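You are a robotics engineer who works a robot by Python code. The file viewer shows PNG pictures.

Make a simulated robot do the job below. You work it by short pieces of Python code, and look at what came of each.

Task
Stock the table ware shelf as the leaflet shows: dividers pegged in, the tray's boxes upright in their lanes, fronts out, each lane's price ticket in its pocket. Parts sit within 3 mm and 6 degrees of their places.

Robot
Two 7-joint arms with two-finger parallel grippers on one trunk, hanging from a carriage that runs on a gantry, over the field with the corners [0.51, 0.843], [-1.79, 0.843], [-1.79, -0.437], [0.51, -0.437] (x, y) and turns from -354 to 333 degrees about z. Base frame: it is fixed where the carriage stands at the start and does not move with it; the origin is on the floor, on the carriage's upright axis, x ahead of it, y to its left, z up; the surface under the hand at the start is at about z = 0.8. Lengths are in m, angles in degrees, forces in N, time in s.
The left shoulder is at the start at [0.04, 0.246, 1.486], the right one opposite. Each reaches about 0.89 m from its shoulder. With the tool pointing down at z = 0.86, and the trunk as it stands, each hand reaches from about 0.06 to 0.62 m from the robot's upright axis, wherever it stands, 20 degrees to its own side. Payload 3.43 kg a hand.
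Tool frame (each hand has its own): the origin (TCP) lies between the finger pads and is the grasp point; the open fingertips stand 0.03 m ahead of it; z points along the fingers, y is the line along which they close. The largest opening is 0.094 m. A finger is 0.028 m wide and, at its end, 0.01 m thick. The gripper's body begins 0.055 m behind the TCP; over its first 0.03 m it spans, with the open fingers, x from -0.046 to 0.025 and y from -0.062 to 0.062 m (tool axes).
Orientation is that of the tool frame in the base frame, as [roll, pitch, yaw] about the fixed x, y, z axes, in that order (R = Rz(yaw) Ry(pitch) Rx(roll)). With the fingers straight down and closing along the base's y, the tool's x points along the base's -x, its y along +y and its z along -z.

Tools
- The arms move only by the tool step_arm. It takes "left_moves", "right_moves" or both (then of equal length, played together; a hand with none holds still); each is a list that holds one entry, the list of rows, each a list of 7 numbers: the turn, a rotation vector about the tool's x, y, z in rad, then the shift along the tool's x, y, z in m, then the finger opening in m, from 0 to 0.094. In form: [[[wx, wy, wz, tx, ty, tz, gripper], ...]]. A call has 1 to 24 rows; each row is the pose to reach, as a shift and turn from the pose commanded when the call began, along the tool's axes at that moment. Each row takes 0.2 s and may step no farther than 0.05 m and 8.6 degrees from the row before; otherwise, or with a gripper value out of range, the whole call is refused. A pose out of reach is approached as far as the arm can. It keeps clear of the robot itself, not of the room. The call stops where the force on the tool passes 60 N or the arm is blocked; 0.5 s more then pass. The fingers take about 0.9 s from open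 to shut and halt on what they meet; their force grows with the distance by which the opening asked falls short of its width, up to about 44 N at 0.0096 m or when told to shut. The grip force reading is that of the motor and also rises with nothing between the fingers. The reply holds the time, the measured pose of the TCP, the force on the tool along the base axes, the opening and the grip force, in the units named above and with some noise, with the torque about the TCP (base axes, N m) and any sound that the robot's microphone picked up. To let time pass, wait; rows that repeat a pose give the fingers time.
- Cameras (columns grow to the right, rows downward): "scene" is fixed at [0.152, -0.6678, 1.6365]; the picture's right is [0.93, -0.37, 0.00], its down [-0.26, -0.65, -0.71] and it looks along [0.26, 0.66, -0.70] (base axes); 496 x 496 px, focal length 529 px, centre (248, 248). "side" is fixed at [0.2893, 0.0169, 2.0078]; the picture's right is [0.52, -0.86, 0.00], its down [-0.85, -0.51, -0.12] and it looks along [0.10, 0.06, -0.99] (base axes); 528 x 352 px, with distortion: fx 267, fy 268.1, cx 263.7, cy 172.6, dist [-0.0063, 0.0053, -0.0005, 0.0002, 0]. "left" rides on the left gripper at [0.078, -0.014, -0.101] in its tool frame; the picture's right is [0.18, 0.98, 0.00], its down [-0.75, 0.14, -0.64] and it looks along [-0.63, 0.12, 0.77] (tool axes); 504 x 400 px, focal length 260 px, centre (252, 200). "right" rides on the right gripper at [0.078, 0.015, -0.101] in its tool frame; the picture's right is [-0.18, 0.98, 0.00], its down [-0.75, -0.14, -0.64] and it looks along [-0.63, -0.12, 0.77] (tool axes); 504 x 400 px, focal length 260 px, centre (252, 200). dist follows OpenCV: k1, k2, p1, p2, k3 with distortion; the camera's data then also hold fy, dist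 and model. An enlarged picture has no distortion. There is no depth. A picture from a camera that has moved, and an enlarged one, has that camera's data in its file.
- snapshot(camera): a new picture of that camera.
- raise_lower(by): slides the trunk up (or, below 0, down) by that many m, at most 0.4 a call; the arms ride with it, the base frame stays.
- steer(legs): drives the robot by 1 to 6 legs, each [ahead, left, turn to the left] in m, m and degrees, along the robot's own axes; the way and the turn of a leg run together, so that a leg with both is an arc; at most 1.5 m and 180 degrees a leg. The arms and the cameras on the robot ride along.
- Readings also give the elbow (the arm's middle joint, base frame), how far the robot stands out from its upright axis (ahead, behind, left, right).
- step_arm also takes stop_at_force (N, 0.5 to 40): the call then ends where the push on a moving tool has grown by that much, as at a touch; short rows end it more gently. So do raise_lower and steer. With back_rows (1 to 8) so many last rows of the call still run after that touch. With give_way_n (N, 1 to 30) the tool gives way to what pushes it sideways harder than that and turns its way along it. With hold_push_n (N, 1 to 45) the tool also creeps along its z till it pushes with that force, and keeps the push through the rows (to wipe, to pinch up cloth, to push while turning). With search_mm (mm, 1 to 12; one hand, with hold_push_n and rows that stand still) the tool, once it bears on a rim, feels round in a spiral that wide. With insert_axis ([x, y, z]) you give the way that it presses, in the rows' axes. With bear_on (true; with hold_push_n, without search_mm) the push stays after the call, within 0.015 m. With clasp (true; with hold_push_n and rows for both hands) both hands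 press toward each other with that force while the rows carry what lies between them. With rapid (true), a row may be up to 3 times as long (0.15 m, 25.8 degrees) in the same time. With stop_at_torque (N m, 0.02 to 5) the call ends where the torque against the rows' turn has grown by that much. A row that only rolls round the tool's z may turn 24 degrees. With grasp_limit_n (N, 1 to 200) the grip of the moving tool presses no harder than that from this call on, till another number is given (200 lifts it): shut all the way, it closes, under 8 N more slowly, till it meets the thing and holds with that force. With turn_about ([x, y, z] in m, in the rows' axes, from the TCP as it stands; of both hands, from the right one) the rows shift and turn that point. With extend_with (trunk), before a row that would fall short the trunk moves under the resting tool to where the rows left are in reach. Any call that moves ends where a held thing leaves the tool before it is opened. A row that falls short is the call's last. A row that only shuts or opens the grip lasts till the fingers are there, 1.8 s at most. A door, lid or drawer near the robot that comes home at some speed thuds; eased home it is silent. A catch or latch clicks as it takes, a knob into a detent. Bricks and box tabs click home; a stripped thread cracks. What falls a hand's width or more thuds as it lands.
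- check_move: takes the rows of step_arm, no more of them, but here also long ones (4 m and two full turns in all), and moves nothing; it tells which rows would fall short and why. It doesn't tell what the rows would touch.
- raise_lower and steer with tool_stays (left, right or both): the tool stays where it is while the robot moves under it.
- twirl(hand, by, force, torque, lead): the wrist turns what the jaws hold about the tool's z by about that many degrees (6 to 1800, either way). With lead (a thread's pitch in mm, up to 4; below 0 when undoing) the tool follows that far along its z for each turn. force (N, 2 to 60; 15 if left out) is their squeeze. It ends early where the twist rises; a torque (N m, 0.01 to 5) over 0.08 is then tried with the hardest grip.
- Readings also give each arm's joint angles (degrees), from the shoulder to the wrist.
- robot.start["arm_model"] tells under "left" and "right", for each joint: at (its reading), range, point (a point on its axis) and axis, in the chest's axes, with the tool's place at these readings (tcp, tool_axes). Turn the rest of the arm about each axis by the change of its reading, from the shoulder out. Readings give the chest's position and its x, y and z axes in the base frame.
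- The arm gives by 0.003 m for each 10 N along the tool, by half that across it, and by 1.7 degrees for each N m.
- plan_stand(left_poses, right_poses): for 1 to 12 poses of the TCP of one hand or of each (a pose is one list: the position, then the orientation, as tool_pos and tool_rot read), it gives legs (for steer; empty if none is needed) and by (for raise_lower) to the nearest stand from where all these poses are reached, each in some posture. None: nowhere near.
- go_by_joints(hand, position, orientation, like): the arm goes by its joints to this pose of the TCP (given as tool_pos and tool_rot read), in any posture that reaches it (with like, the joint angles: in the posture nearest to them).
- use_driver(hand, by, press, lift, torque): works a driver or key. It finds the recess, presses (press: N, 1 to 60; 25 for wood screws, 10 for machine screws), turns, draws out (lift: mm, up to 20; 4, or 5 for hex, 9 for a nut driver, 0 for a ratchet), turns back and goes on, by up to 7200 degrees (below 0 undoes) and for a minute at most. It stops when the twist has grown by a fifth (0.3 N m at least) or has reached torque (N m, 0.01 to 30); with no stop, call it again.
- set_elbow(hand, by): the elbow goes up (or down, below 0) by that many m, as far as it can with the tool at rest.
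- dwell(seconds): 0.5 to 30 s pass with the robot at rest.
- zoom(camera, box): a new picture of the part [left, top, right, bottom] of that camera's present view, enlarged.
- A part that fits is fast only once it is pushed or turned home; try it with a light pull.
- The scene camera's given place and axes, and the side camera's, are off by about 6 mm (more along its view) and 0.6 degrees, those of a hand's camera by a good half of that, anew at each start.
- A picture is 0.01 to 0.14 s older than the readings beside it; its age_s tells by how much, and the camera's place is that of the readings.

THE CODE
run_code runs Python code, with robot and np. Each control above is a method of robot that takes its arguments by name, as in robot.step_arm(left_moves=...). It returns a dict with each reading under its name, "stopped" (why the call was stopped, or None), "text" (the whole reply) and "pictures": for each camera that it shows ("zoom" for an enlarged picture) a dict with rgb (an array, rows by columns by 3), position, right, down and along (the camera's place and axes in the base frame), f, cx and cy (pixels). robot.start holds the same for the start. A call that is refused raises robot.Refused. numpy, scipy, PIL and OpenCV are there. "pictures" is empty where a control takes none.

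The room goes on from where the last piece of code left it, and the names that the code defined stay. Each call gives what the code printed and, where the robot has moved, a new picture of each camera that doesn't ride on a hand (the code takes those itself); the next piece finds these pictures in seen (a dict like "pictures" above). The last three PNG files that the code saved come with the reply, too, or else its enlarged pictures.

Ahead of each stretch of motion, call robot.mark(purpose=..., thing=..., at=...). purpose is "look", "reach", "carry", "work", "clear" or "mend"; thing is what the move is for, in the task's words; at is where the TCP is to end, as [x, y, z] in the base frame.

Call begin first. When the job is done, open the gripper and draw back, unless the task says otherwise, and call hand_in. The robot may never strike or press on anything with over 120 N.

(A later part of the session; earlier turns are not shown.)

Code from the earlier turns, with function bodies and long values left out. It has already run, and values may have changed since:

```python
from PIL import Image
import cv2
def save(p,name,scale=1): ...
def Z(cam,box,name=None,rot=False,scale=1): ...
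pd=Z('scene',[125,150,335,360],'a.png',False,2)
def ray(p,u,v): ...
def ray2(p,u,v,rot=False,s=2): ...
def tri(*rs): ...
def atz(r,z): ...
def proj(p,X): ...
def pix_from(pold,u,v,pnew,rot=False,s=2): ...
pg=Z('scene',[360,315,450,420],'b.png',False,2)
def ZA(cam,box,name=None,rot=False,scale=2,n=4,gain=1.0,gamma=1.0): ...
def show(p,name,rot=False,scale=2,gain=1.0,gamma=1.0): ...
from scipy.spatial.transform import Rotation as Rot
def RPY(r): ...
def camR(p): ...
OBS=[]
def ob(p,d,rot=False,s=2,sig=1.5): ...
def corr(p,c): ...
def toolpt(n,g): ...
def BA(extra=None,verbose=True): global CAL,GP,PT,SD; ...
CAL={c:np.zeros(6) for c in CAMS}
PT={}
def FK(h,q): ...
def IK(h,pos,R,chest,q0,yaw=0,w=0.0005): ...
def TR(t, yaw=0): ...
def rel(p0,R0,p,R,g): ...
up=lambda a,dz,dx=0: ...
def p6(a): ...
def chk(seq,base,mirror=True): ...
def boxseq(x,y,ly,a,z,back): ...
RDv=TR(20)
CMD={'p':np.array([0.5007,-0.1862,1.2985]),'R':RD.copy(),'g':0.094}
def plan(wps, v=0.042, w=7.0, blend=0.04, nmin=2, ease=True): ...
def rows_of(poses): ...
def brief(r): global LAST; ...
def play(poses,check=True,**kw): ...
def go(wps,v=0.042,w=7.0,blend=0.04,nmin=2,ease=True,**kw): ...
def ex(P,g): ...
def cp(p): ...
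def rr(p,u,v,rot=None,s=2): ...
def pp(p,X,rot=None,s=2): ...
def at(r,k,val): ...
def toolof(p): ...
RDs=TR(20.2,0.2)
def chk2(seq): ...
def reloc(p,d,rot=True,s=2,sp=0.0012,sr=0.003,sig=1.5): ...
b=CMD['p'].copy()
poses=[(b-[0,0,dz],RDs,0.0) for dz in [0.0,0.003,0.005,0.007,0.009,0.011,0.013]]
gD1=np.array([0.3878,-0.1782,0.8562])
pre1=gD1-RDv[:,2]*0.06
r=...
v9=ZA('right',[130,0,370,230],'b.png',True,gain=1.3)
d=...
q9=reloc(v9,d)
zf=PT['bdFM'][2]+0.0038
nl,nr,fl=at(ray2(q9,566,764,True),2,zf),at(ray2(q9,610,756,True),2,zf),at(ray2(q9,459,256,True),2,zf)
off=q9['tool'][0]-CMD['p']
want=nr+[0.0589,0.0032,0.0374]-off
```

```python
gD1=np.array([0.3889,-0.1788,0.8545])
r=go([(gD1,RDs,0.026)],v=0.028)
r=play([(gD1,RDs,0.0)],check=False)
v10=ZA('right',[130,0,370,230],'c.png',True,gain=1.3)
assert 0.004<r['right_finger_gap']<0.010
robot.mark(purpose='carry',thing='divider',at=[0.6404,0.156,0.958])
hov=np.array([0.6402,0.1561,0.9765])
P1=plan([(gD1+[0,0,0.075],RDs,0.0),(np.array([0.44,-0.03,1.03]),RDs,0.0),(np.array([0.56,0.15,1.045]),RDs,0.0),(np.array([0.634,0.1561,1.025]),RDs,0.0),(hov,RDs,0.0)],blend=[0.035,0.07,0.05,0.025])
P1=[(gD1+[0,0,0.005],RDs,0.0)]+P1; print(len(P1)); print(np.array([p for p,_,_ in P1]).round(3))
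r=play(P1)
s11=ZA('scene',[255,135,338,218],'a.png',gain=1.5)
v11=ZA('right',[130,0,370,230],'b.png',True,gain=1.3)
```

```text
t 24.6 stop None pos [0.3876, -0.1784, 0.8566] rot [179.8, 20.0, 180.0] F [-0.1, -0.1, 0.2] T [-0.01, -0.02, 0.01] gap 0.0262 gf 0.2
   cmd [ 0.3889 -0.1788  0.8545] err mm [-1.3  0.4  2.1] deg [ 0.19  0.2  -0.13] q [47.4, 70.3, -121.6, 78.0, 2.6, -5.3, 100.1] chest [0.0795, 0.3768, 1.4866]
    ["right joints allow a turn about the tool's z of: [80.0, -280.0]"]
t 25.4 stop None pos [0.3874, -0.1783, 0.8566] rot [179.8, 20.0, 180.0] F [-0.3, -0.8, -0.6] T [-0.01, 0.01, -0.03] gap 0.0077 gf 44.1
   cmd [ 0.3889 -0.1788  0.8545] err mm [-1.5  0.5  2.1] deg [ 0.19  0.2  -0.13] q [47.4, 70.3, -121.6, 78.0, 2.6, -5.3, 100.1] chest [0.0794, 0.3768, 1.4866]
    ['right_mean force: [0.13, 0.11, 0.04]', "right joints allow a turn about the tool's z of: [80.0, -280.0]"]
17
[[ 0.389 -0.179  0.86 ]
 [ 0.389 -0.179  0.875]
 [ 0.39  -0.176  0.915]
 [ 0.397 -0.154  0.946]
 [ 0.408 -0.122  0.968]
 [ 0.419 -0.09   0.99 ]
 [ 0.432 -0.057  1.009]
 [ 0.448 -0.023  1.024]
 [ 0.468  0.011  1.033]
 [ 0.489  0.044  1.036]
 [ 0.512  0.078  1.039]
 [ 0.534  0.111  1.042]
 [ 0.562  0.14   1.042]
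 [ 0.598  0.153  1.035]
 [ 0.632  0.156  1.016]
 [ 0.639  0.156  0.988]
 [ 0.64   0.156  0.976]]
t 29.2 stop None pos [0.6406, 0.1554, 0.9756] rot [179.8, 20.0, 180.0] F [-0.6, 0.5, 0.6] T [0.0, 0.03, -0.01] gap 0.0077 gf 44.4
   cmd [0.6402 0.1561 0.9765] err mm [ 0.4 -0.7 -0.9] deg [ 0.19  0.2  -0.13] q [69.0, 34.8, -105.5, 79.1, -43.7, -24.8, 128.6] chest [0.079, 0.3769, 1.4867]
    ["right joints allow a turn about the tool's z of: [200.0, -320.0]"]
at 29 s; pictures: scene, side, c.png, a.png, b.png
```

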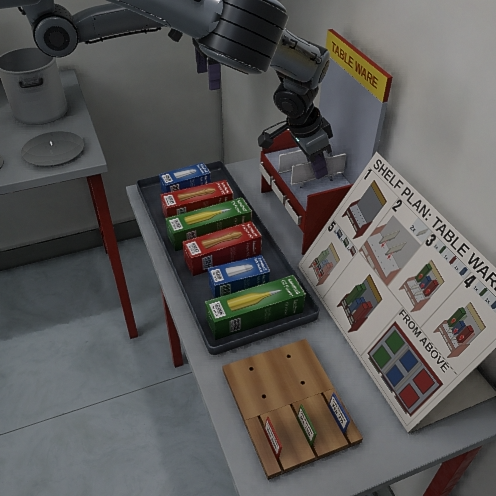

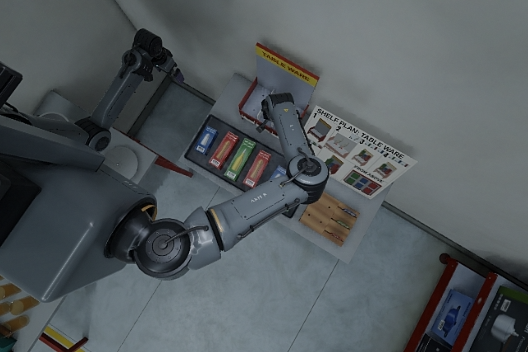

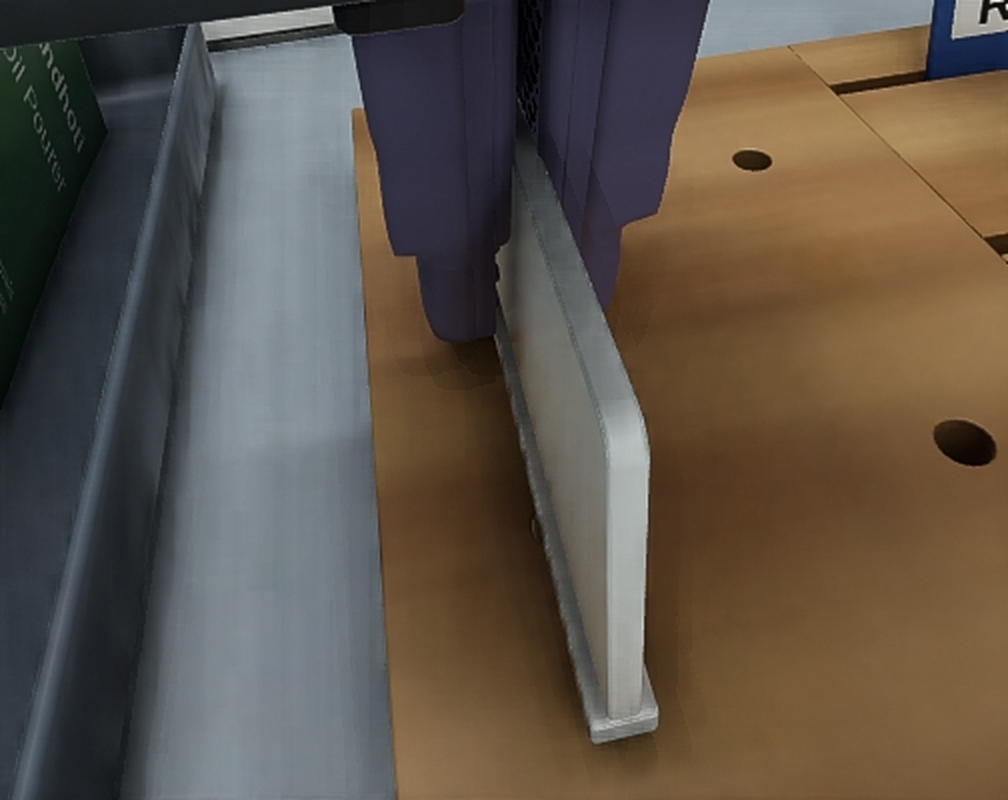

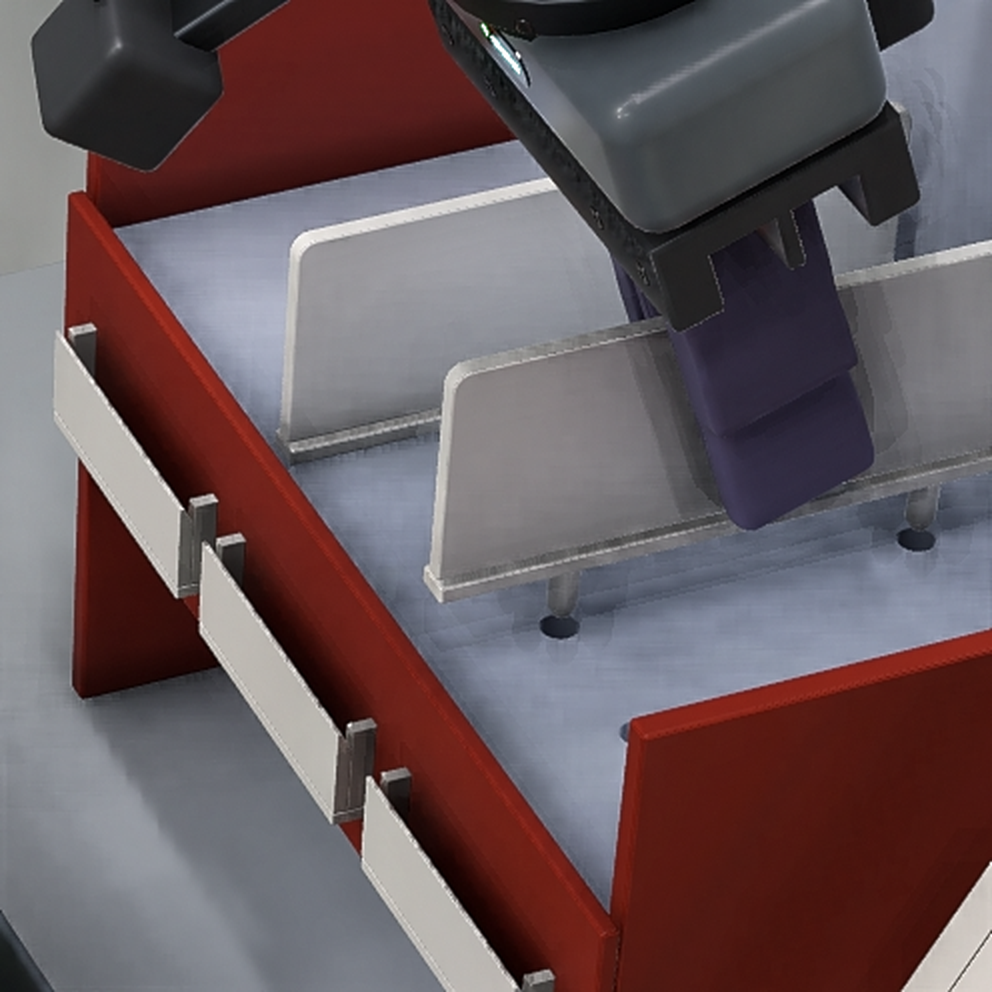

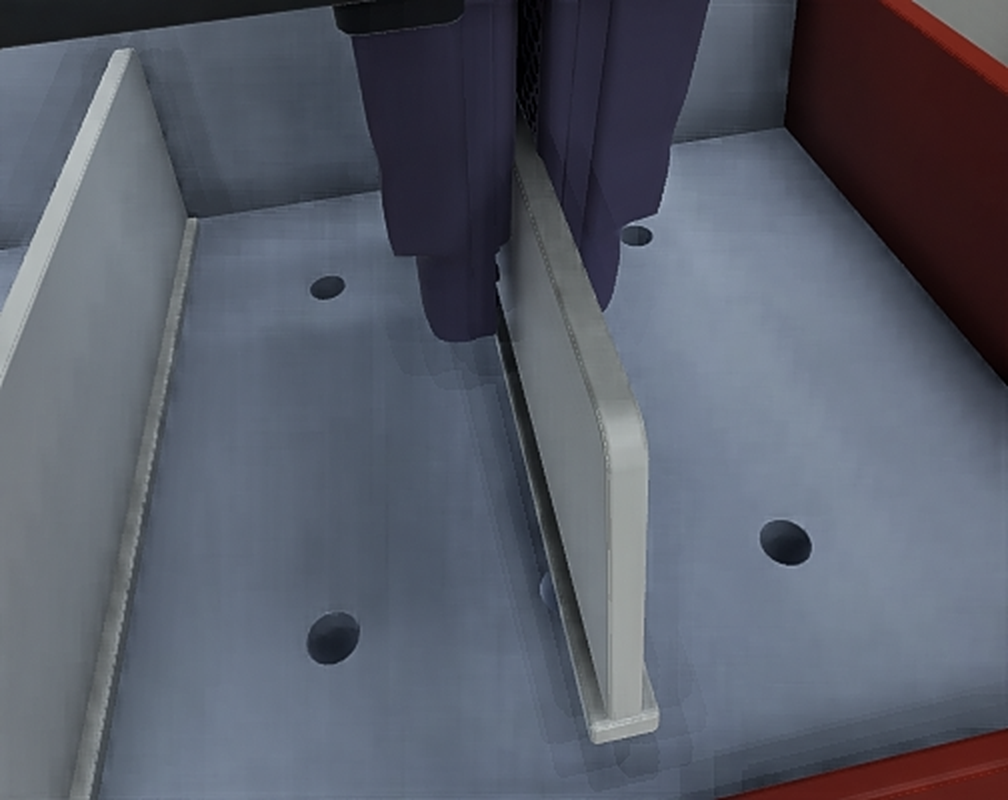

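```python
d={'hB3':(327,287),'hF3':(333,637),'hF5':(786,542),'hB5':(636,235),'floorBR':(785,127)}
ob(v11,d,True); q11=reloc(v11,d)
X,e=tri(ray2(q11,657,720,True),rr(s11,441,588)); XL=at(ray2(q11,592,733,True),2,X[2]); ym=(X[1]+XL[1])/2
pg1,pg2=at(rr(s11,562,613),1,ym),at(rr(s11,919,527),1,ym)
print(X,e,XL,pg1,pg2,PT['hF4'],PT['hB4'])
dxy=((PT['hF4']+PT['hB4'])/2-(pg1+pg2)/2); dxy[2]=0; print(dxy)
assert np.abs(dxy).max()<0.0015
robot.mark(purpose='work',thing='divider',at=[0.6402,0.1561,0.9595])
b=CMD['p']+dxy*0.7
r=play([(b-[0,0,dz],RDs,0.0) for dz in [0.002,0.005,0.009,0.013,0.016,0.018,0.020,0.022,0.024]],stop_at_force=14)
CMD['p']=np.array([b[0],b[1],r['right_tool_pos'][2]+0.0005])
s12=ZA('scene',[265,135,348,218],'a.png',gain=1.5)
v12=ZA('right',[130,0,370,230],'b.png',True,gain=1.3)
```

```text
reloc shift mm [ 0.08  0.12 -1.93] deg [0.05 0.08 0.1 ] rms 0.61 | tool [0.6408 0.1567 0.9759] tool-cmd [ 0.6  0.6 -0.6] [ 0.26  0.35 -0.19]
[0.5818 0.1534 0.9363] [np.float64(0.2), np.float64(0.2)] [0.5818 0.1607 0.9363] [0.6095 0.1571 0.9203] [0.6844 0.1571 0.9201] [0.6095 0.1577 0.917 ] [0.6845 0.1577 0.917 ]
[0.     0.0006 0.    ]
t 31.6 stop stopped in row 9 (right hand): the force on the tool changed by as much as was asked; the commanded pose now lies on the row's line, as far along as the tool got pos [0.641, 0.1571, 0.9612] rot [179.8, 20.0, 180.0] F [0.3, 0.3, -0.1] T [0.02, 0.0, 0.01] gap 0.0077 gf 43.4
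   cmd [0.641  0.1571 0.9612] err mm [0. 0. 0.] deg [ 0.19  0.2  -0.13] q [67.2, 33.7, -105.5, 76.6, -41.9, -24.7, 127.1] chest [0.0791, 0.3769, 1.4866]
    ["right joints allow a turn about the tool's z of: [200.0, -320.0]", "stopped in row 9 (right hand): the force on the tool changed by as much as was asked; the commanded pose now lies on the row's line, as far along as the tool got"]
at 32 s; pictures: scene, side, a.png, b.png
```

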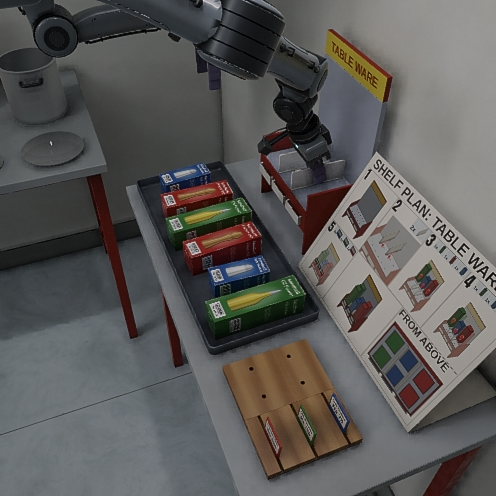

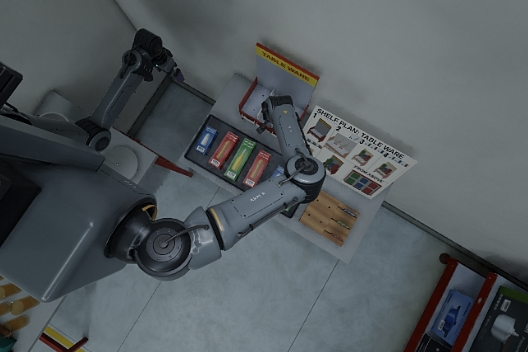

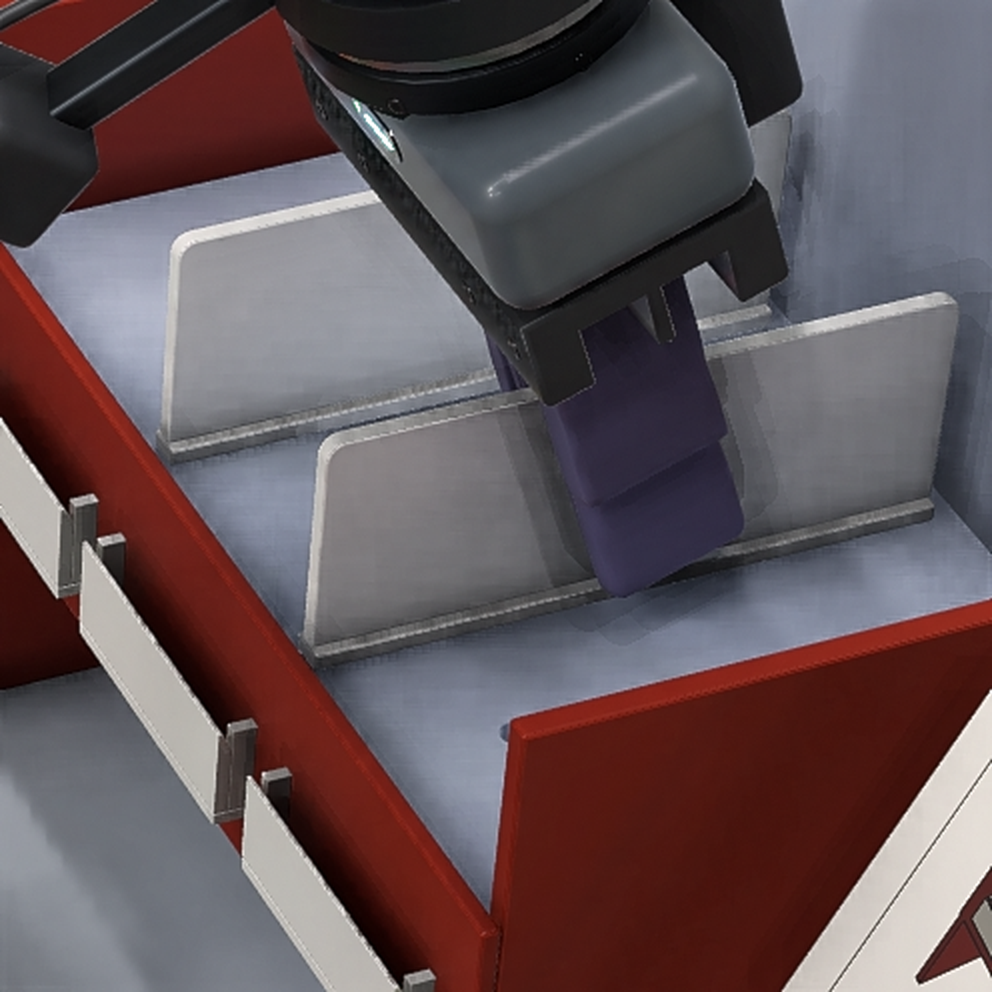

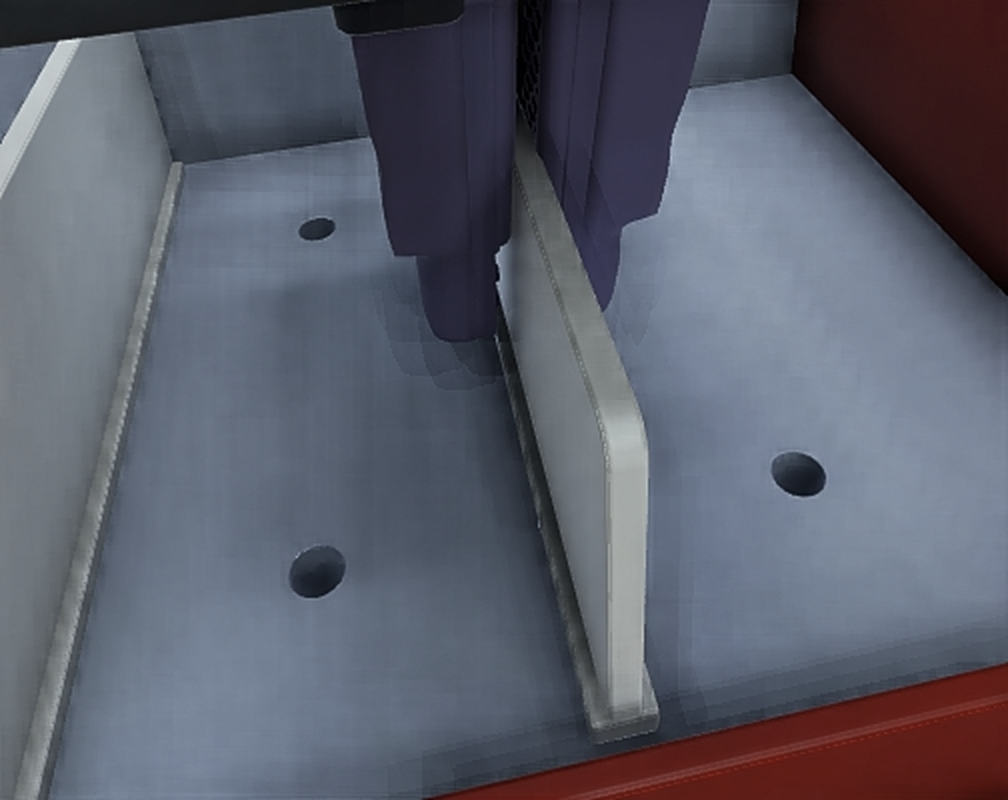

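```python
print('foot bottoms',at(rr(s12,316,667),1,0.1539),at(rr(s12,934,516),1,0.1539))
pg2=ZA('scene',[365,318,451,418],None,n=8)
src=np.array([pix_from(pg,*q,pg2) for q in [(405,58),(860,654),(549,960),(140,359)]],np.float32)
S=5.0; Wd,Dp=246,154
dst=np.array([[0,0],[Wd,0],[Wd,Dp],[0,Dp]],np.float32)*S+30
Hh=cv2.getPerspectiveTransform(src,dst)
out=cv2.warpPerspective(pg2['rgb'],Hh,(int(Wd*S+60),int(Dp*S+100)),flags=cv2.INTER_CUBIC)
Image.fromarray(np.clip(out*2.0,0,255).astype(np.uint8)).save('a.png')
from scipy.signal import find_peaks
G=out.max(2)
def mins(pr):
    i,_=find_peaks(-pr,prominence=6); return [round(float(k+0.5*(pr[k-1]-pr[k+1])/(pr[k-1]-2*pr[k]+pr[k+1])),1) for k in i]
for y0 in(260,610): print('row',y0,mins(G[y0-40:y0+40].mean(0)))
for x0,w in((265,50),(470,5),(640,50),(810,5),(1025,50)): print('col',x0,mins(G[:,x0-w:x0+w].mean(1)))
t1=ZA('scene',[195,245,315,345],'b.png',gain=1.5)
t2=ZA('scene',[152,155,272,280],'c.png',gain=1.5)
```

```text
foot bottoms [0.5824 0.1539 0.9176] [0.7119 0.1539 0.9175]
row 260 [29.5, 56.8, 112.1, 123.0, 133.9, 390.8, 402.6, 437.7, 447.5, 457.9, 467.6, 477.4, 487.9, 502.2, 513.2, 523.8, 751.3, 762.0, 778.3, 787.3, 797.7, 807.5, 818.1, 827.8, 874.0, 885.3, 894.5, 1152.2, 1161.4, 1219.7, 1229.3, 1257.4]
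row 610 [31.5, 58.7, 89.9, 124.8, 135.8, 392.3, 404.0, 438.8, 448.9, 459.3, 469.0, 478.8, 489.2, 504.0, 514.5, 525.2, 752.3, 763.0, 772.8, 788.3, 798.7, 808.8, 819.0, 828.7, 873.9, 886.2, 895.3, 1152.5, 1161.6, 1220.2, 1229.7, 1257.7]
col 265 [33.0, 91.0, 116.0, 126.4, 135.0, 395.8, 404.5, 415.9, 479.8, 487.9, 748.6, 757.2, 769.8, 782.8, 800.5, 807.8, 819.7, 827.0, 839.0]
col 470 [32.8, 91.1, 102.5, 116.0, 173.8, 235.2, 762.5, 772.1, 782.9, 800.0]
col 640 [32.9, 91.0, 102.4, 136.5, 144.9, 385.9, 394.4, 405.8, 489.4, 497.8, 738.9, 747.3, 771.2, 783.0, 800.8, 808.0, 820.2, 827.2, 839.4]
col 810 [32.8, 91.1, 101.6, 116.0, 762.8, 772.4, 783.1, 800.3]
col 1025 [32.7, 91.0, 116.6, 128.6, 402.4, 469.6, 482.2, 754.9, 768.3, 783.2, 801.0, 808.0, 820.8, 827.7, 839.7]
at 32 s; pictures: a.png, b.png, c.png
```

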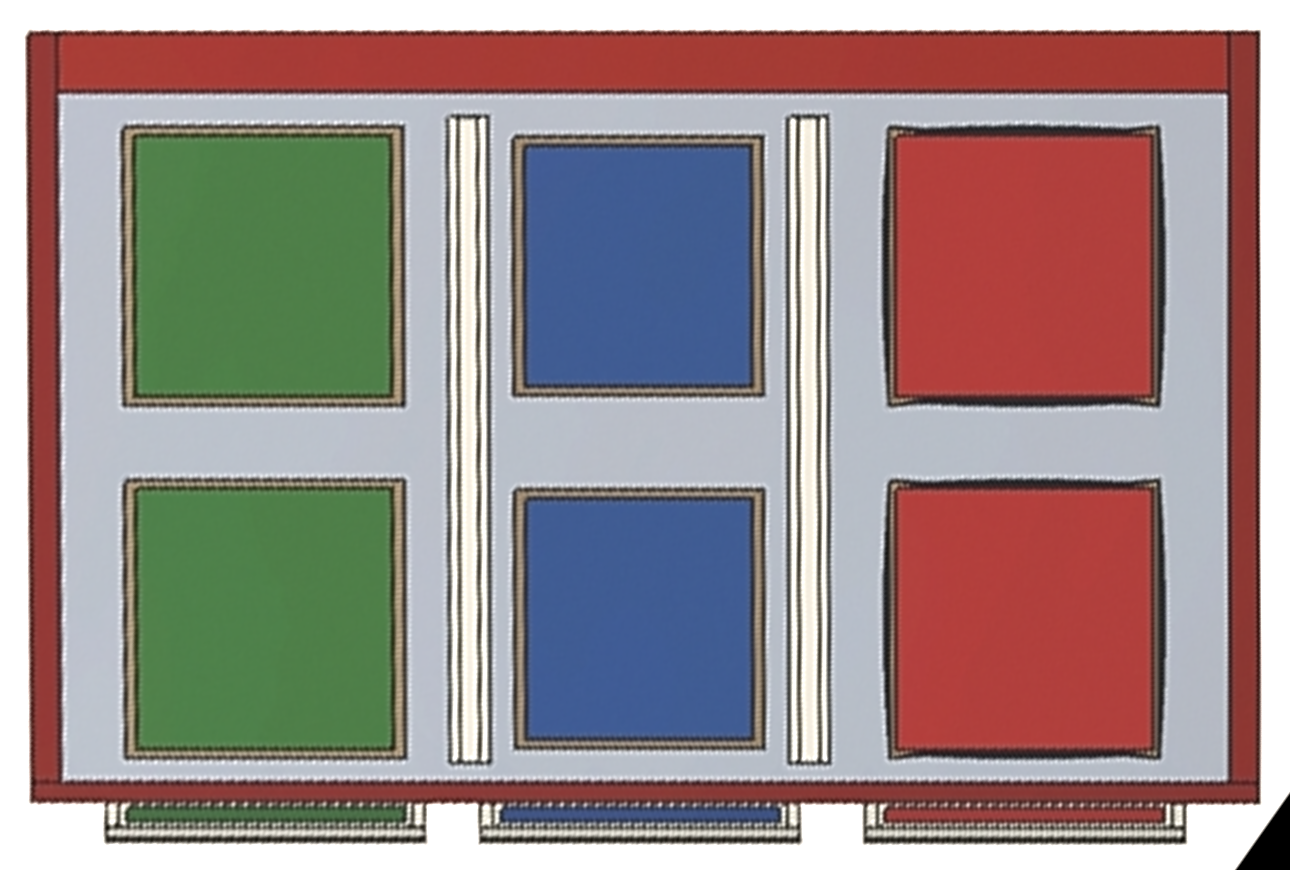

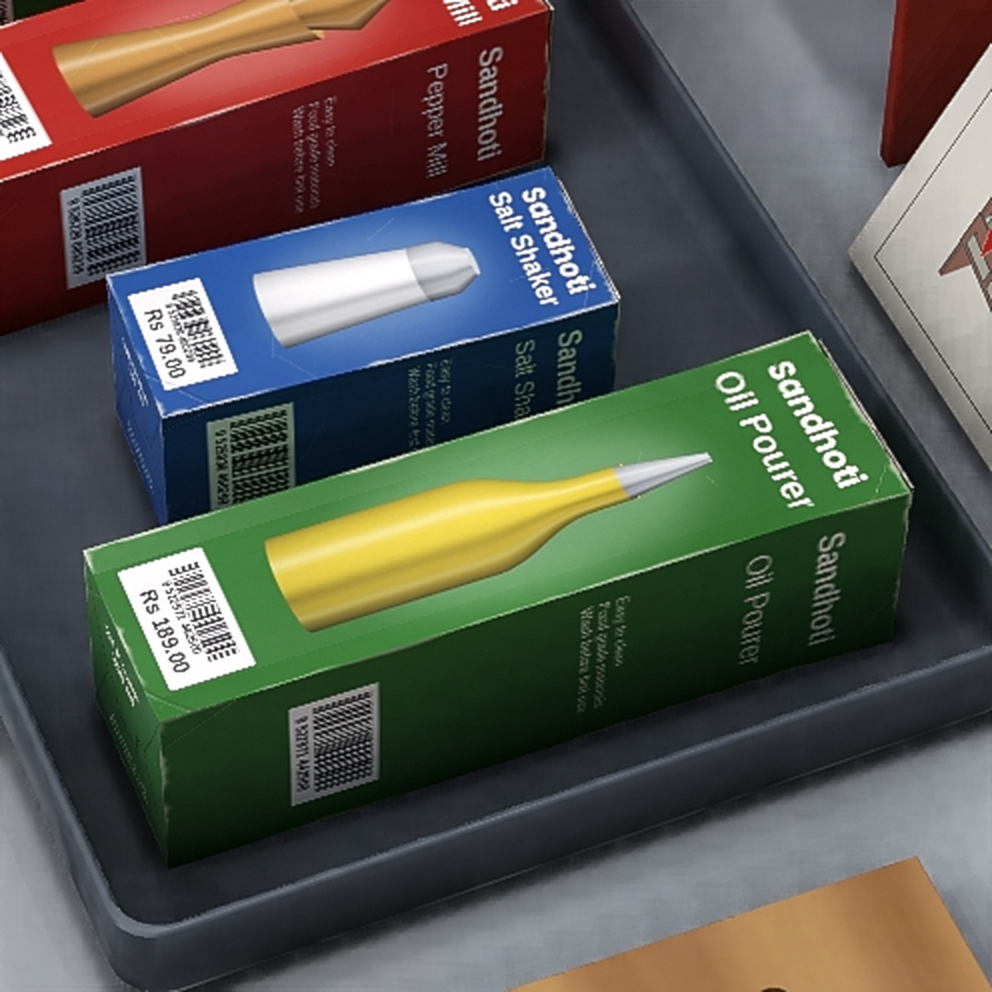

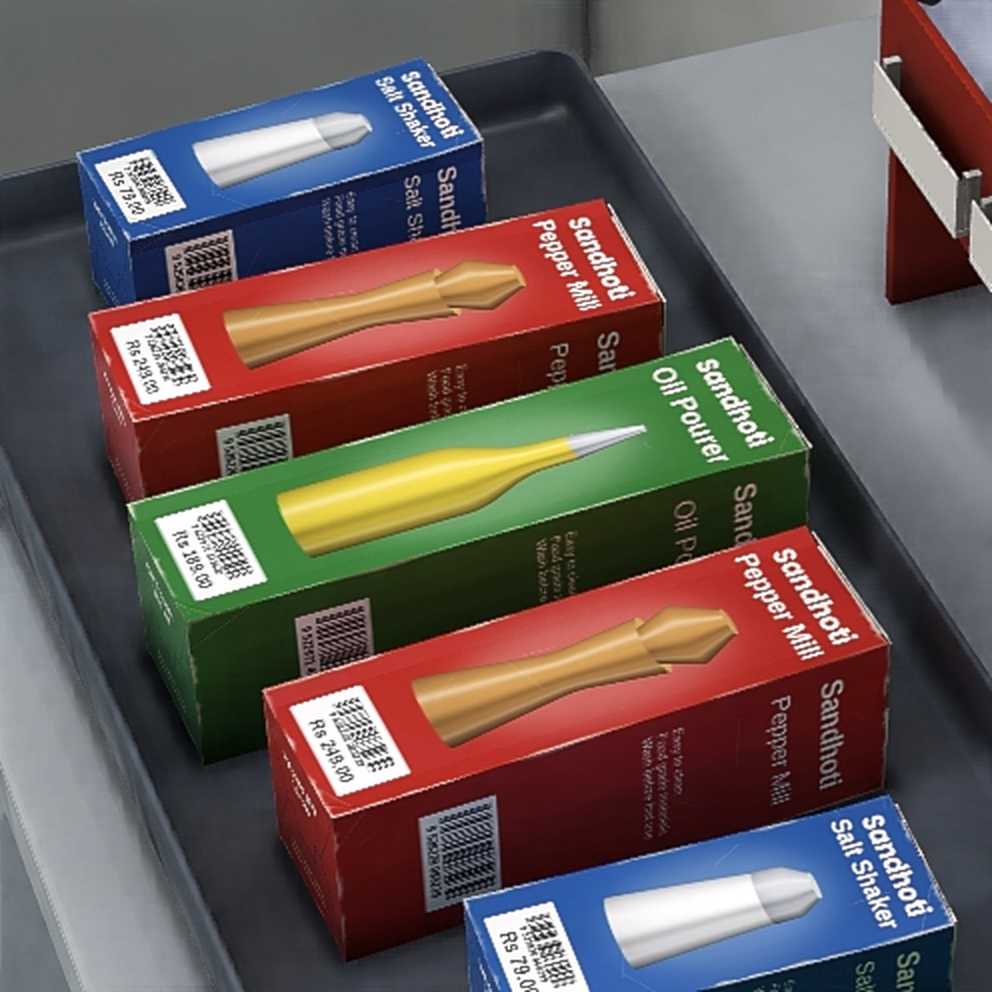

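```python
OBS[:]=[o for o in OBS if o[0] is not pd]
ob(t1,{'B2NL':(107,274),'B2NR':(161,417),'B2FL':(551,167),'B2FR':(621,298),'G2NL':(83,550),'G2NR':(160,722),'G2FL':(810,331),'G2FR':(914,490),'g2FRb':(891,641)},sig=2)
ob(t2,{'B1NL':(77,152),'B1FL':(426,58),'B1FR':(483,139),'R1NL':(88,313),'R1FL':(605,199),'R1FR':(666,297),'G1NL':(128,504),'G1NR':(190,621),'G1FL':(735,336),'G1FR':(812,443),
       'R2NL':(262,689),'R2NR':(332,816),'R2FL':(808,526),'R2FR':(892,640),'B2NL':(463,898),'B2FL':(891,795),'B2FR':(958,921)},sig=2)
BA(ex)
ZT={b:np.mean([PT[n][2] for n in PT if n[0]==b and n[1] in '12']) for b in 'GRB'}; print(ZT,PT['g2FRb'],PT['hF3'],PT['hB3'])
C={'B1':(t2,[(77,152),(127,240),(426,58),(483,139)]),'R1':(t2,[(88,313),(133,420),(605,199),(666,297)]),'G1':(t2,[(128,504),(190,621),(735,336),(812,443)]),
   'R2':(t2,[(262,689),(332,816),(808,526),(892,640)]),'B2':(t1,[(107,274),(161,417),(551,167),(621,298)]),'G2':(t1,[(83,550),(160,722),(810,331),(914,490)])}
BOX={}
for n,(p,cs) in C.items():
    X=np.array([at(rr(p,*c),2,ZT[n[0]]) for c in cs]); ax=(X[2]+X[3]-X[0]-X[1])/2; wd=(X[0]+X[2]-X[1]-X[3])/2
    BOX[n]=dict(c=X.mean(0),yaw=np.degrees(np.arctan2(ax[1],ax[0])),L=np.linalg.norm(ax),W=np.linalg.norm(wd)); print(n,BOX[n])
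for n,p,top,bot in [('G2',t1,(160,722),(169,868)),('R2',t2,(332,816),(346,960)),('G1',t2,(190,621),(205,766))]:
    T=at(rr(p,*top),2,ZT[n[0]]); print(n,T,at(rr(p,*bot),1,T[1]))
```

```text
rms 0.5138029659432782
scene [ 0.691  -0.5583 -7.8618] [ 0.2467  0.1795 -0.2544] sd [1.2 1.2 1.2] [0.03 0.04 0.06]
side [-0.8763  0.6445 -2.6682] [-0.0757 -0.021   0.0414] sd [3.4 3.3 1.5] [0.16 0.17 0.05]
left [ 0.7743 -1.6114  4.3994] [ 0.07   -0.3161 -0.1577] sd [0.4 1.3 1.2] [0.1  0.12 0.09]
right [ 0.6961  0.5939 -0.9212] [0.1813 0.2827 0.0602] sd [0.4 1.2 1.2] [0.06 0.06 0.04]
g [ 0.0232  0.0218  0.0398 -0.0608  0.0229  0.0474 -0.071  -0.0524]
  out right bdFM [2.1645 2.6025]
{'G': np.float64(0.8569687974826925), 'R': np.float64(0.8578477947841913), 'B': np.float64(0.8532585958529789)} [ 0.5047 -0.0853  0.8032] [0.6089 0.1915 0.9172] [0.6839 0.1915 0.9172]
B1 {'c': array([0.4007, 0.3866, 0.8533]), 'yaw': np.float64(4.75726642354823), 'L': np.float64(0.11863911140008017), 'W': np.float64(0.04903208735854751)}
R1 {'c': array([0.4034, 0.293 , 0.8578]), 'yaw': np.float64(-0.6620311644714656), 'L': np.float64(0.1637568709111072), 'W': np.float64(0.05273817598568018)}
G1 {'c': array([0.4062, 0.2106, 0.857 ]), 'yaw': np.float64(2.7602048889251436), 'L': np.float64(0.18851897920936692), 'W': np.float64(0.054000632961881734)}
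R2 {'c': array([0.4075, 0.1229, 0.8578]), 'yaw': np.float64(3.3305114640087936), 'L': np.float64(0.1633804534845604), 'W': np.float64(0.052928036913699864)}
B2 {'c': array([0.4096, 0.028 , 0.8533]), 'yaw': np.float64(-2.0786899009979027), 'L': np.float64(0.11836703325793962), 'W': np.float64(0.04935394726171051)}
G2 {'c': array([ 0.4121, -0.057 ,  0.857 ]), 'yaw': np.float64(0.4702752418490751), 'L': np.float64(0.18804710933494437), 'W': np.float64(0.054787455967929194)}
G2 [ 0.3184 -0.0849  0.857 ] [ 0.3183 -0.0849  0.8018]
R2 [0.3277 0.0916 0.8578] [0.3277 0.0916 0.8022]
G1 [0.3136 0.1791 0.857 ] [0.3126 0.1791 0.8011]
at 32 s; pictures: none, as the robot has not moved
```

```python
ZF=0.9172; ZTRAY=0.802
DEP={'G':0.055,'R':0.0556,'B':0.0513}; LEN={'G':0.189,'R':0.164,'B':0.119}; WID={'G':0.056,'R':0.055,'B':0.050}
LANE={'G':0.2665,'B':0.1915,'R':0.1144}; ROW={'back':0.6812,'front':0.6106}
SG={'G':0.138,'R':0.125,'B':0.088}
ZG=0.842
def boxposes(n,row,a,s=None):
    k=n[0]; B=BOX[n]; s=s or SG[k]; yaw=B['yaw']; u=np.array([np.cos(np.radians(yaw)),np.sin(np.radians(yaw)),0])
    g=B['c']+u*(s-LEN[k]/2); g[2]=ZG
    Rg=TR(-a,yaw); dz=ZG-(ZTRAY+DEP[k]/2)
    pl=np.array([ROW[row]-dz,LANE[k],ZF+s]); Rp=TR(90-a)
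    return g,Rg,pl,Rp
def boxseq2(n,row,a):
    g,Rg,pl,Rp=boxposes(n,row,a); yaw=BOX[n]['yaw']
    return [(g+[0.015,0,0.07],TR(-a+6,yaw)),(g,Rg),(g+[0,0,0.07],TR(-a+6,yaw)),(np.array([0.47,(g[1]+pl[1])/2,pl[2]]),TR(25)),(pl+[-0.10,0,0.065],Rp),(pl+[-0.01,0,0.06],Rp),(pl,Rp),(pl-Rp[:,2]*0.09,Rp)]
lead=[((0.62,0.156,1.035),20),((0.5,0.1,1.03),10)]
print(chk2(lead+boxseq2('B2','back',20)))
print(chk2(lead+boxseq2('B2','back',20)+boxseq2('R2','back',20)))
print(chk2(lead+boxseq2('G1','back',20)))
print(chk2(lead+boxseq2('B1','front',14)))
```

```text
every row is in reach
every row is in reach
every row is in reach
right hand would fall short: row 7, 8, 9, 10 (row 7: joint 3, 7 at its end (1 is at the shoulder); short by 0.041 m and 18.0 degrees; another posture of the arm reaches the last pose; with extend_with the robot looks for a place from which the rows are in reach)
at 32 s; pictures: scene, side
```

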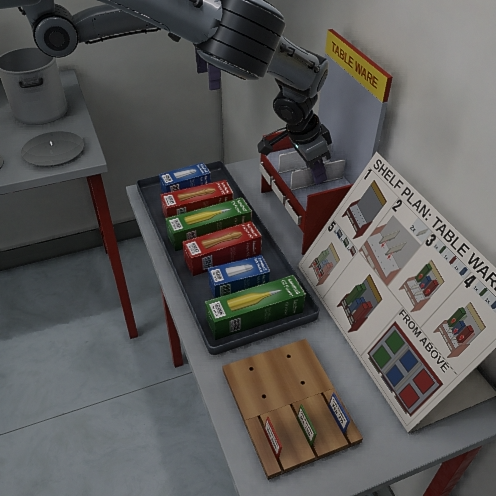

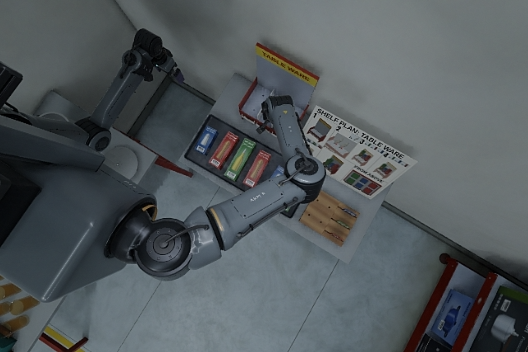

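```python
robot.mark(purpose='clear',thing='divider',at=[0.47,0.06,1.0])
r=play([(CMD['p'].copy(),RDs,0.032)],check=False)
r=go([(np.array([0.618,0.1565,1.04]),RDs,0.034),(np.array([0.47,0.06,1.0]),TR(12,-1),0.066)],blend=0.04)
g,Rg,pl,Rp=boxposes('B2','back',20)
robot.mark(purpose='reach',thing='blue salt shaker box',at=list(map(float,g)))
r=robot.set_elbow(hand='right',by=-0.26); brief(r); print(r['right_elbow'])
v13=ZA('right',[0,0,504,400],'b.png',True,n=1,gain=1.3)
```

```text
t 32.4 stop None pos [0.6409, 0.1571, 0.9611] rot [179.8, 20.0, 180.0] F [0.1, 0.7, -0.6] T [-0.03, -0.02, 0.0] gap 0.0322 gf 0.1
   cmd [0.6402 0.1565 0.9617] err mm [ 0.7  0.6 -0.6] deg [ 0.19  0.2  -0.13] q [67.2, 33.7, -105.5, 76.6, -41.9, -24.7, 127.0] chest [0.079, 0.3769, 1.4867]
    ['right_mean force: [-0.03, -0.39, 0.15]', "right joints allow a turn about the tool's z of: [200.0, -320.0]"]
t 34.9 stop None pos [0.4696, 0.0602, 0.9983] rot [180.0, 12.0, 179.0] F [-0.3, -0.1, 0.4] T [0.0, -0.01, 0.01] gap 0.0657 gf 0.1
   cmd [0.47 0.06 1.  ] err mm [-0.4  0.2 -1.7] deg [ 0. -0.  0.] q [67.1, 62.1, -106.8, 110.4, -47.9, -30.1, 130.2] chest [0.079, 0.3769, 1.4869]
    ["right joints allow a turn about the tool's z of: [40.0, -310.0]"]
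t 37.6 stop None pos [0.4699, 0.0598, 0.9986] rot [179.9, 11.9, 179.0] F [0.0, -0.9, 0.3] T [0.01, -0.01, -0.01] gap 0.0657 gf 0.0
   cmd [0.47 0.06 1.  ] err mm [-0.1 -0.2 -1.4] deg [0.1  0.1  0.02] q [2.2, 38.2, -11.2, 105.5, -83.3, -55.4, 103.8] chest [0.0791, 0.3768, 1.4867]
    ['right hand out of reach, approached as far as the arm can: row 1']
[0.1599, -0.0727, 1.2181]
at 38 s; pictures: scene, side, b.png
```

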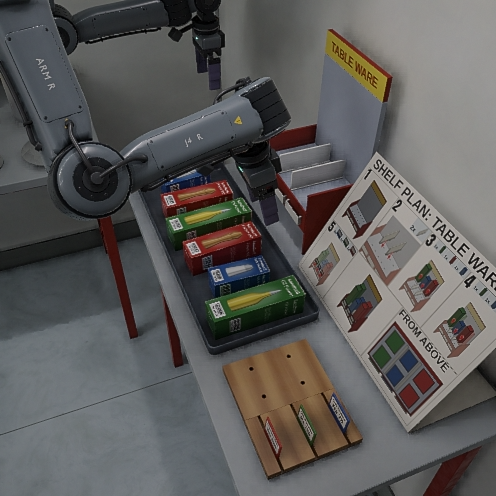

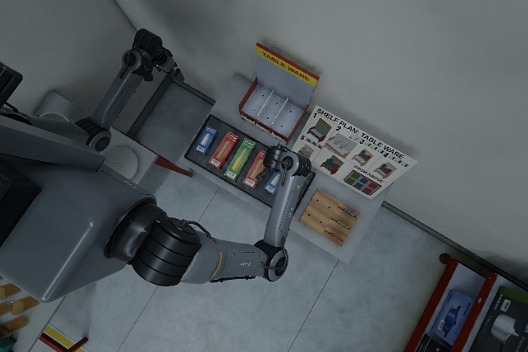

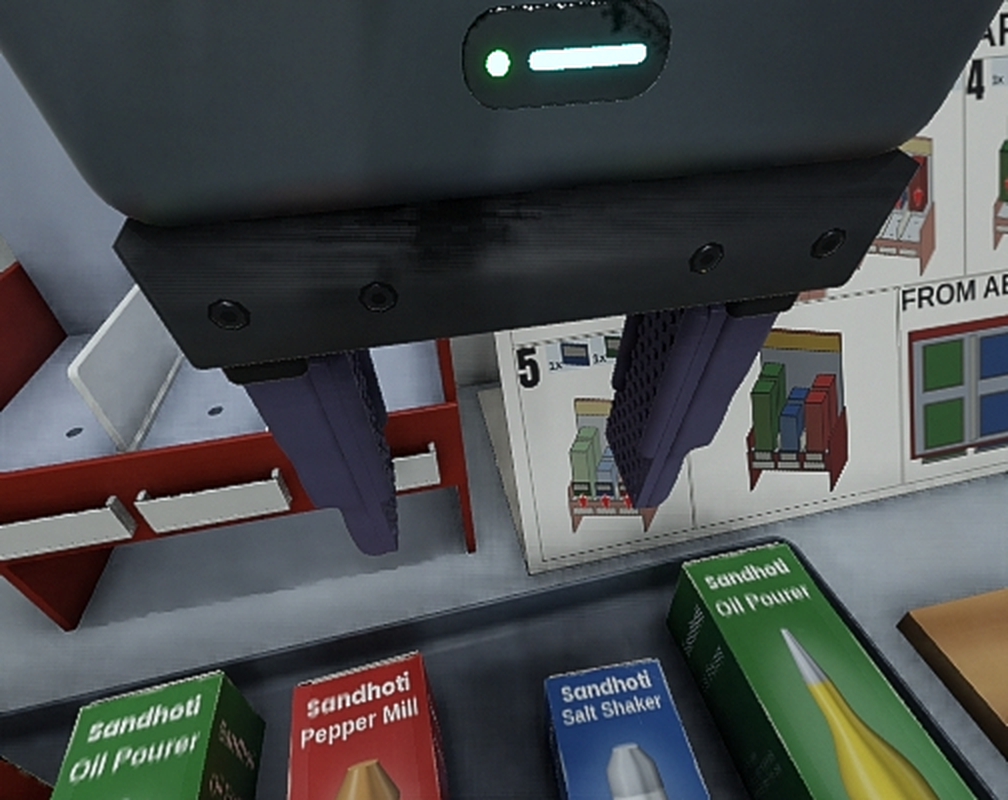

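```python
print(chk2(boxseq2('B2','back',20)+boxseq2('R2','back',20)+boxseq2('G1','back',20)))
print(chk2(boxseq2('B2','back',20)+boxseq2('B1','front',14)+boxseq2('R1','front',20)))
print(chk2(boxseq2('B2','back',20)+boxseq2('G2','front',20)))
def simulate(seq,q0,n=4):
    ch=np.array(LAST['chest position']); q=np.array(q0,float); p0,R0=CMD['p'],CMD['R']
    for p,R in seq:
        if np.isscalar(R): R=TR(R)
        rv=Rot.from_matrix(R0.T@R).as_rotvec()
        for s in np.linspace(0,1,n+1)[1:]:
            q,ep,er,pts=IK('right',p0+(np.array(p)-p0)*s,R0@Rot.from_rotvec(rv*s).as_matrix(),ch,q,w=0.002)
        p0,R0=np.array(p),R
        print(np.round(p,3),q.round(0),round(ep*1000,1),round(er,1),'elbow',pts[3].round(2),'j5',pts[4].round(2),'j6',pts[5].round(2))
simulate(boxseq2('B2','back',20),LAST['right_joint angles'])
v13a=ZA('right',[90,0,370,150],'b.png',True,gain=1.3)
```

```text
every row is in reach
right hand would fall short: row 13 (row 13: joint 3, 5 at its end (1 is at the shoulder); short by 0.05 m and 21.0 degrees; another posture of the arm reaches the last pose; with extend_with the robot looks for a place from which the rows are in reach)
every row is in reach
[0.453 0.027 0.912] [ 42.  47. -73.  74. -75. -19. 114.] 0.0 0.0 elbow [ 0.3 -0.1  1.3] j5 [0.53 0.   1.17] j6 [0.5  0.03 1.1 ]
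[0.438 0.027 0.842] [ 48.  36. -94.  55. -66.  -4. 110.] 0.0 0.0 elbow [ 0.33 -0.04  1.29] j5 [0.53 0.02 1.09] j6 [0.5  0.02 1.02]
[0.438 0.027 0.912] [ 55.  49. -97.  81. -65.  -9. 122.] 0.0 0.0 elbow [ 0.32 -0.11  1.34] j5 [0.51 0.01 1.17] j6 [0.48 0.03 1.1 ]
[0.47  0.109 1.005] [ 51.  63. -94. 118. -35. -49. 120.] 0.0 0.0 elbow [ 0.26 -0.16  1.37] j5 [0.39 0.06 1.24] j6 [0.39 0.11 1.18]
[0.567 0.192 1.07 ] [  39.   43. -104.  106.   69.  -46.   41.] 0.0 0.0 elbow [ 0.28 -0.08  1.27] j5 [0.32 0.15 1.11] j6 [0.39 0.19 1.14]
[0.657 0.192 1.065] [ 39.  40. -91.  94.  46. -44.  55.] 0.0 0.0 elbow [ 0.3  -0.06  1.27] j5 [0.41 0.15 1.12] j6 [0.48 0.19 1.13]
[0.667 0.192 1.005] [ 35.  34. -89.  81.  44. -37.  59.] 0.0 0.0 elbow [ 0.29 -0.03  1.24] j5 [0.42 0.15 1.07] j6 [0.49 0.19 1.07]
[0.582 0.192 1.036] [ 28.  41. -90.  99.  59. -39.  43.] 0.0 0.0 elbow [ 0.25 -0.07  1.24] j5 [0.33 0.16 1.09] j6 [0.4  0.19 1.1 ]
at 38 s; pictures: scene, side, b.png
```

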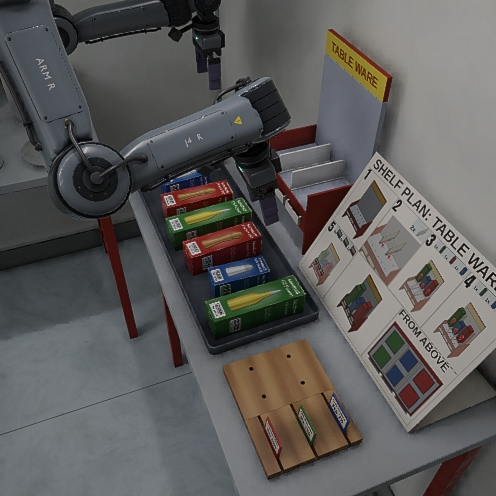

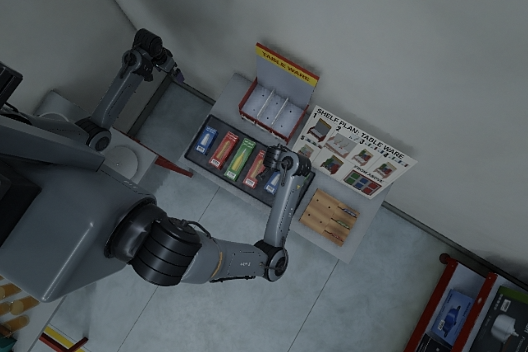

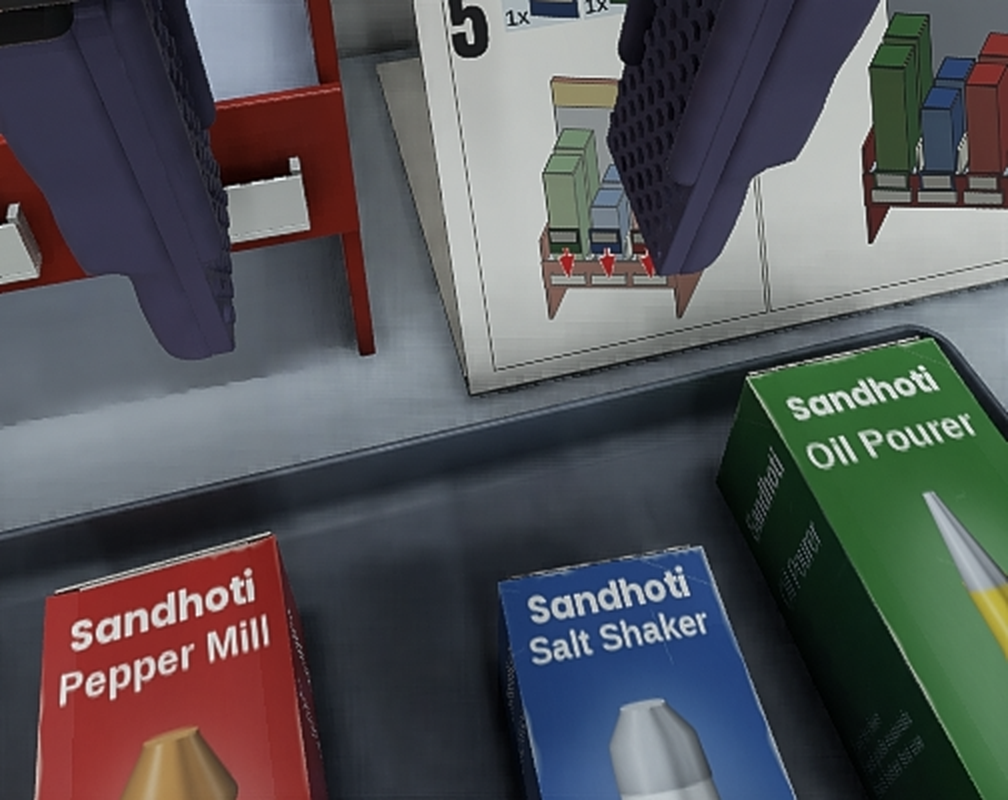

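```python
d={'B2FL':(499,583),'B2FR':(704,546),'R2FL':(48,597),'R2FR':(273,536),'G2FL':(748,377),'G2FR':(933,338),'w3R':(294,163),'p3Rb':(310,228)}
for n in d:
    print(n,at(rr(v13a,*d[n]),2,PT[n][2]),PT[n])
g,Rg,pl,Rp=boxposes('B2','back',20)
pre=g-Rg[:,2]*0.06
r=go([(g-Rg[:,2]*0.105,TR(-14,BOX['B2']['yaw']),0.07),(pre,Rg,0.07)],blend=0.03); print(r['right_elbow'])
v14=ZA('right',[0,0,504,400],'b.png',True,n=1,gain=1.3)
v14a=ZA('right',[110,0,390,230],'c.png',True,gain=1.3)
print(toolof(v14)[0]-CMD['p'])
```

```text
B2FL [0.4688 0.0517 0.8532] [0.4696 0.0502 0.8532]
B2FR [0.4666 0.0014 0.8531] [0.4683 0.0017 0.8531]
R2FL [0.4863 0.1556 0.8576] [0.4871 0.1542 0.8576]
R2FR [0.4892 0.1029 0.8577] [0.491  0.1017 0.8577]
G2FL [ 0.505 -0.028  0.857] [ 0.5056 -0.0287  0.857 ]
G2FR [ 0.5054 -0.0839  0.8565] [ 0.5069 -0.0837  0.8565]
w3R [0.5715 0.0848 0.9019] [0.5709 0.084  0.9019]
p3Rb [0.5658 0.0834 0.8805] [0.5662 0.0826 0.8805]
t 39.8 stop None pos [0.4586, 0.0259, 0.8961] rot [179.9, -20.3, 177.9] F [-0.3, 0.5, -0.5] T [-0.01, 0.01, -0.03] gap 0.0697 gf 0.1
   cmd [0.4586 0.0262 0.8984] err mm [ 0.  -0.3 -2.3] deg [ 0.1   0.3  -0.06] q [40.9, 38.5, -66.5, 58.7, -81.6, -20.2, 105.9] chest [0.079, 0.3769, 1.4869]
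    ["right joints allow a turn about the tool's z of: [60.0, -310.0]"]
[0.3145, -0.0599, 1.2823]
[ 0.0002  0.0004 -0.0015]
at 40 s; pictures: scene, side, b.png, c.png
```

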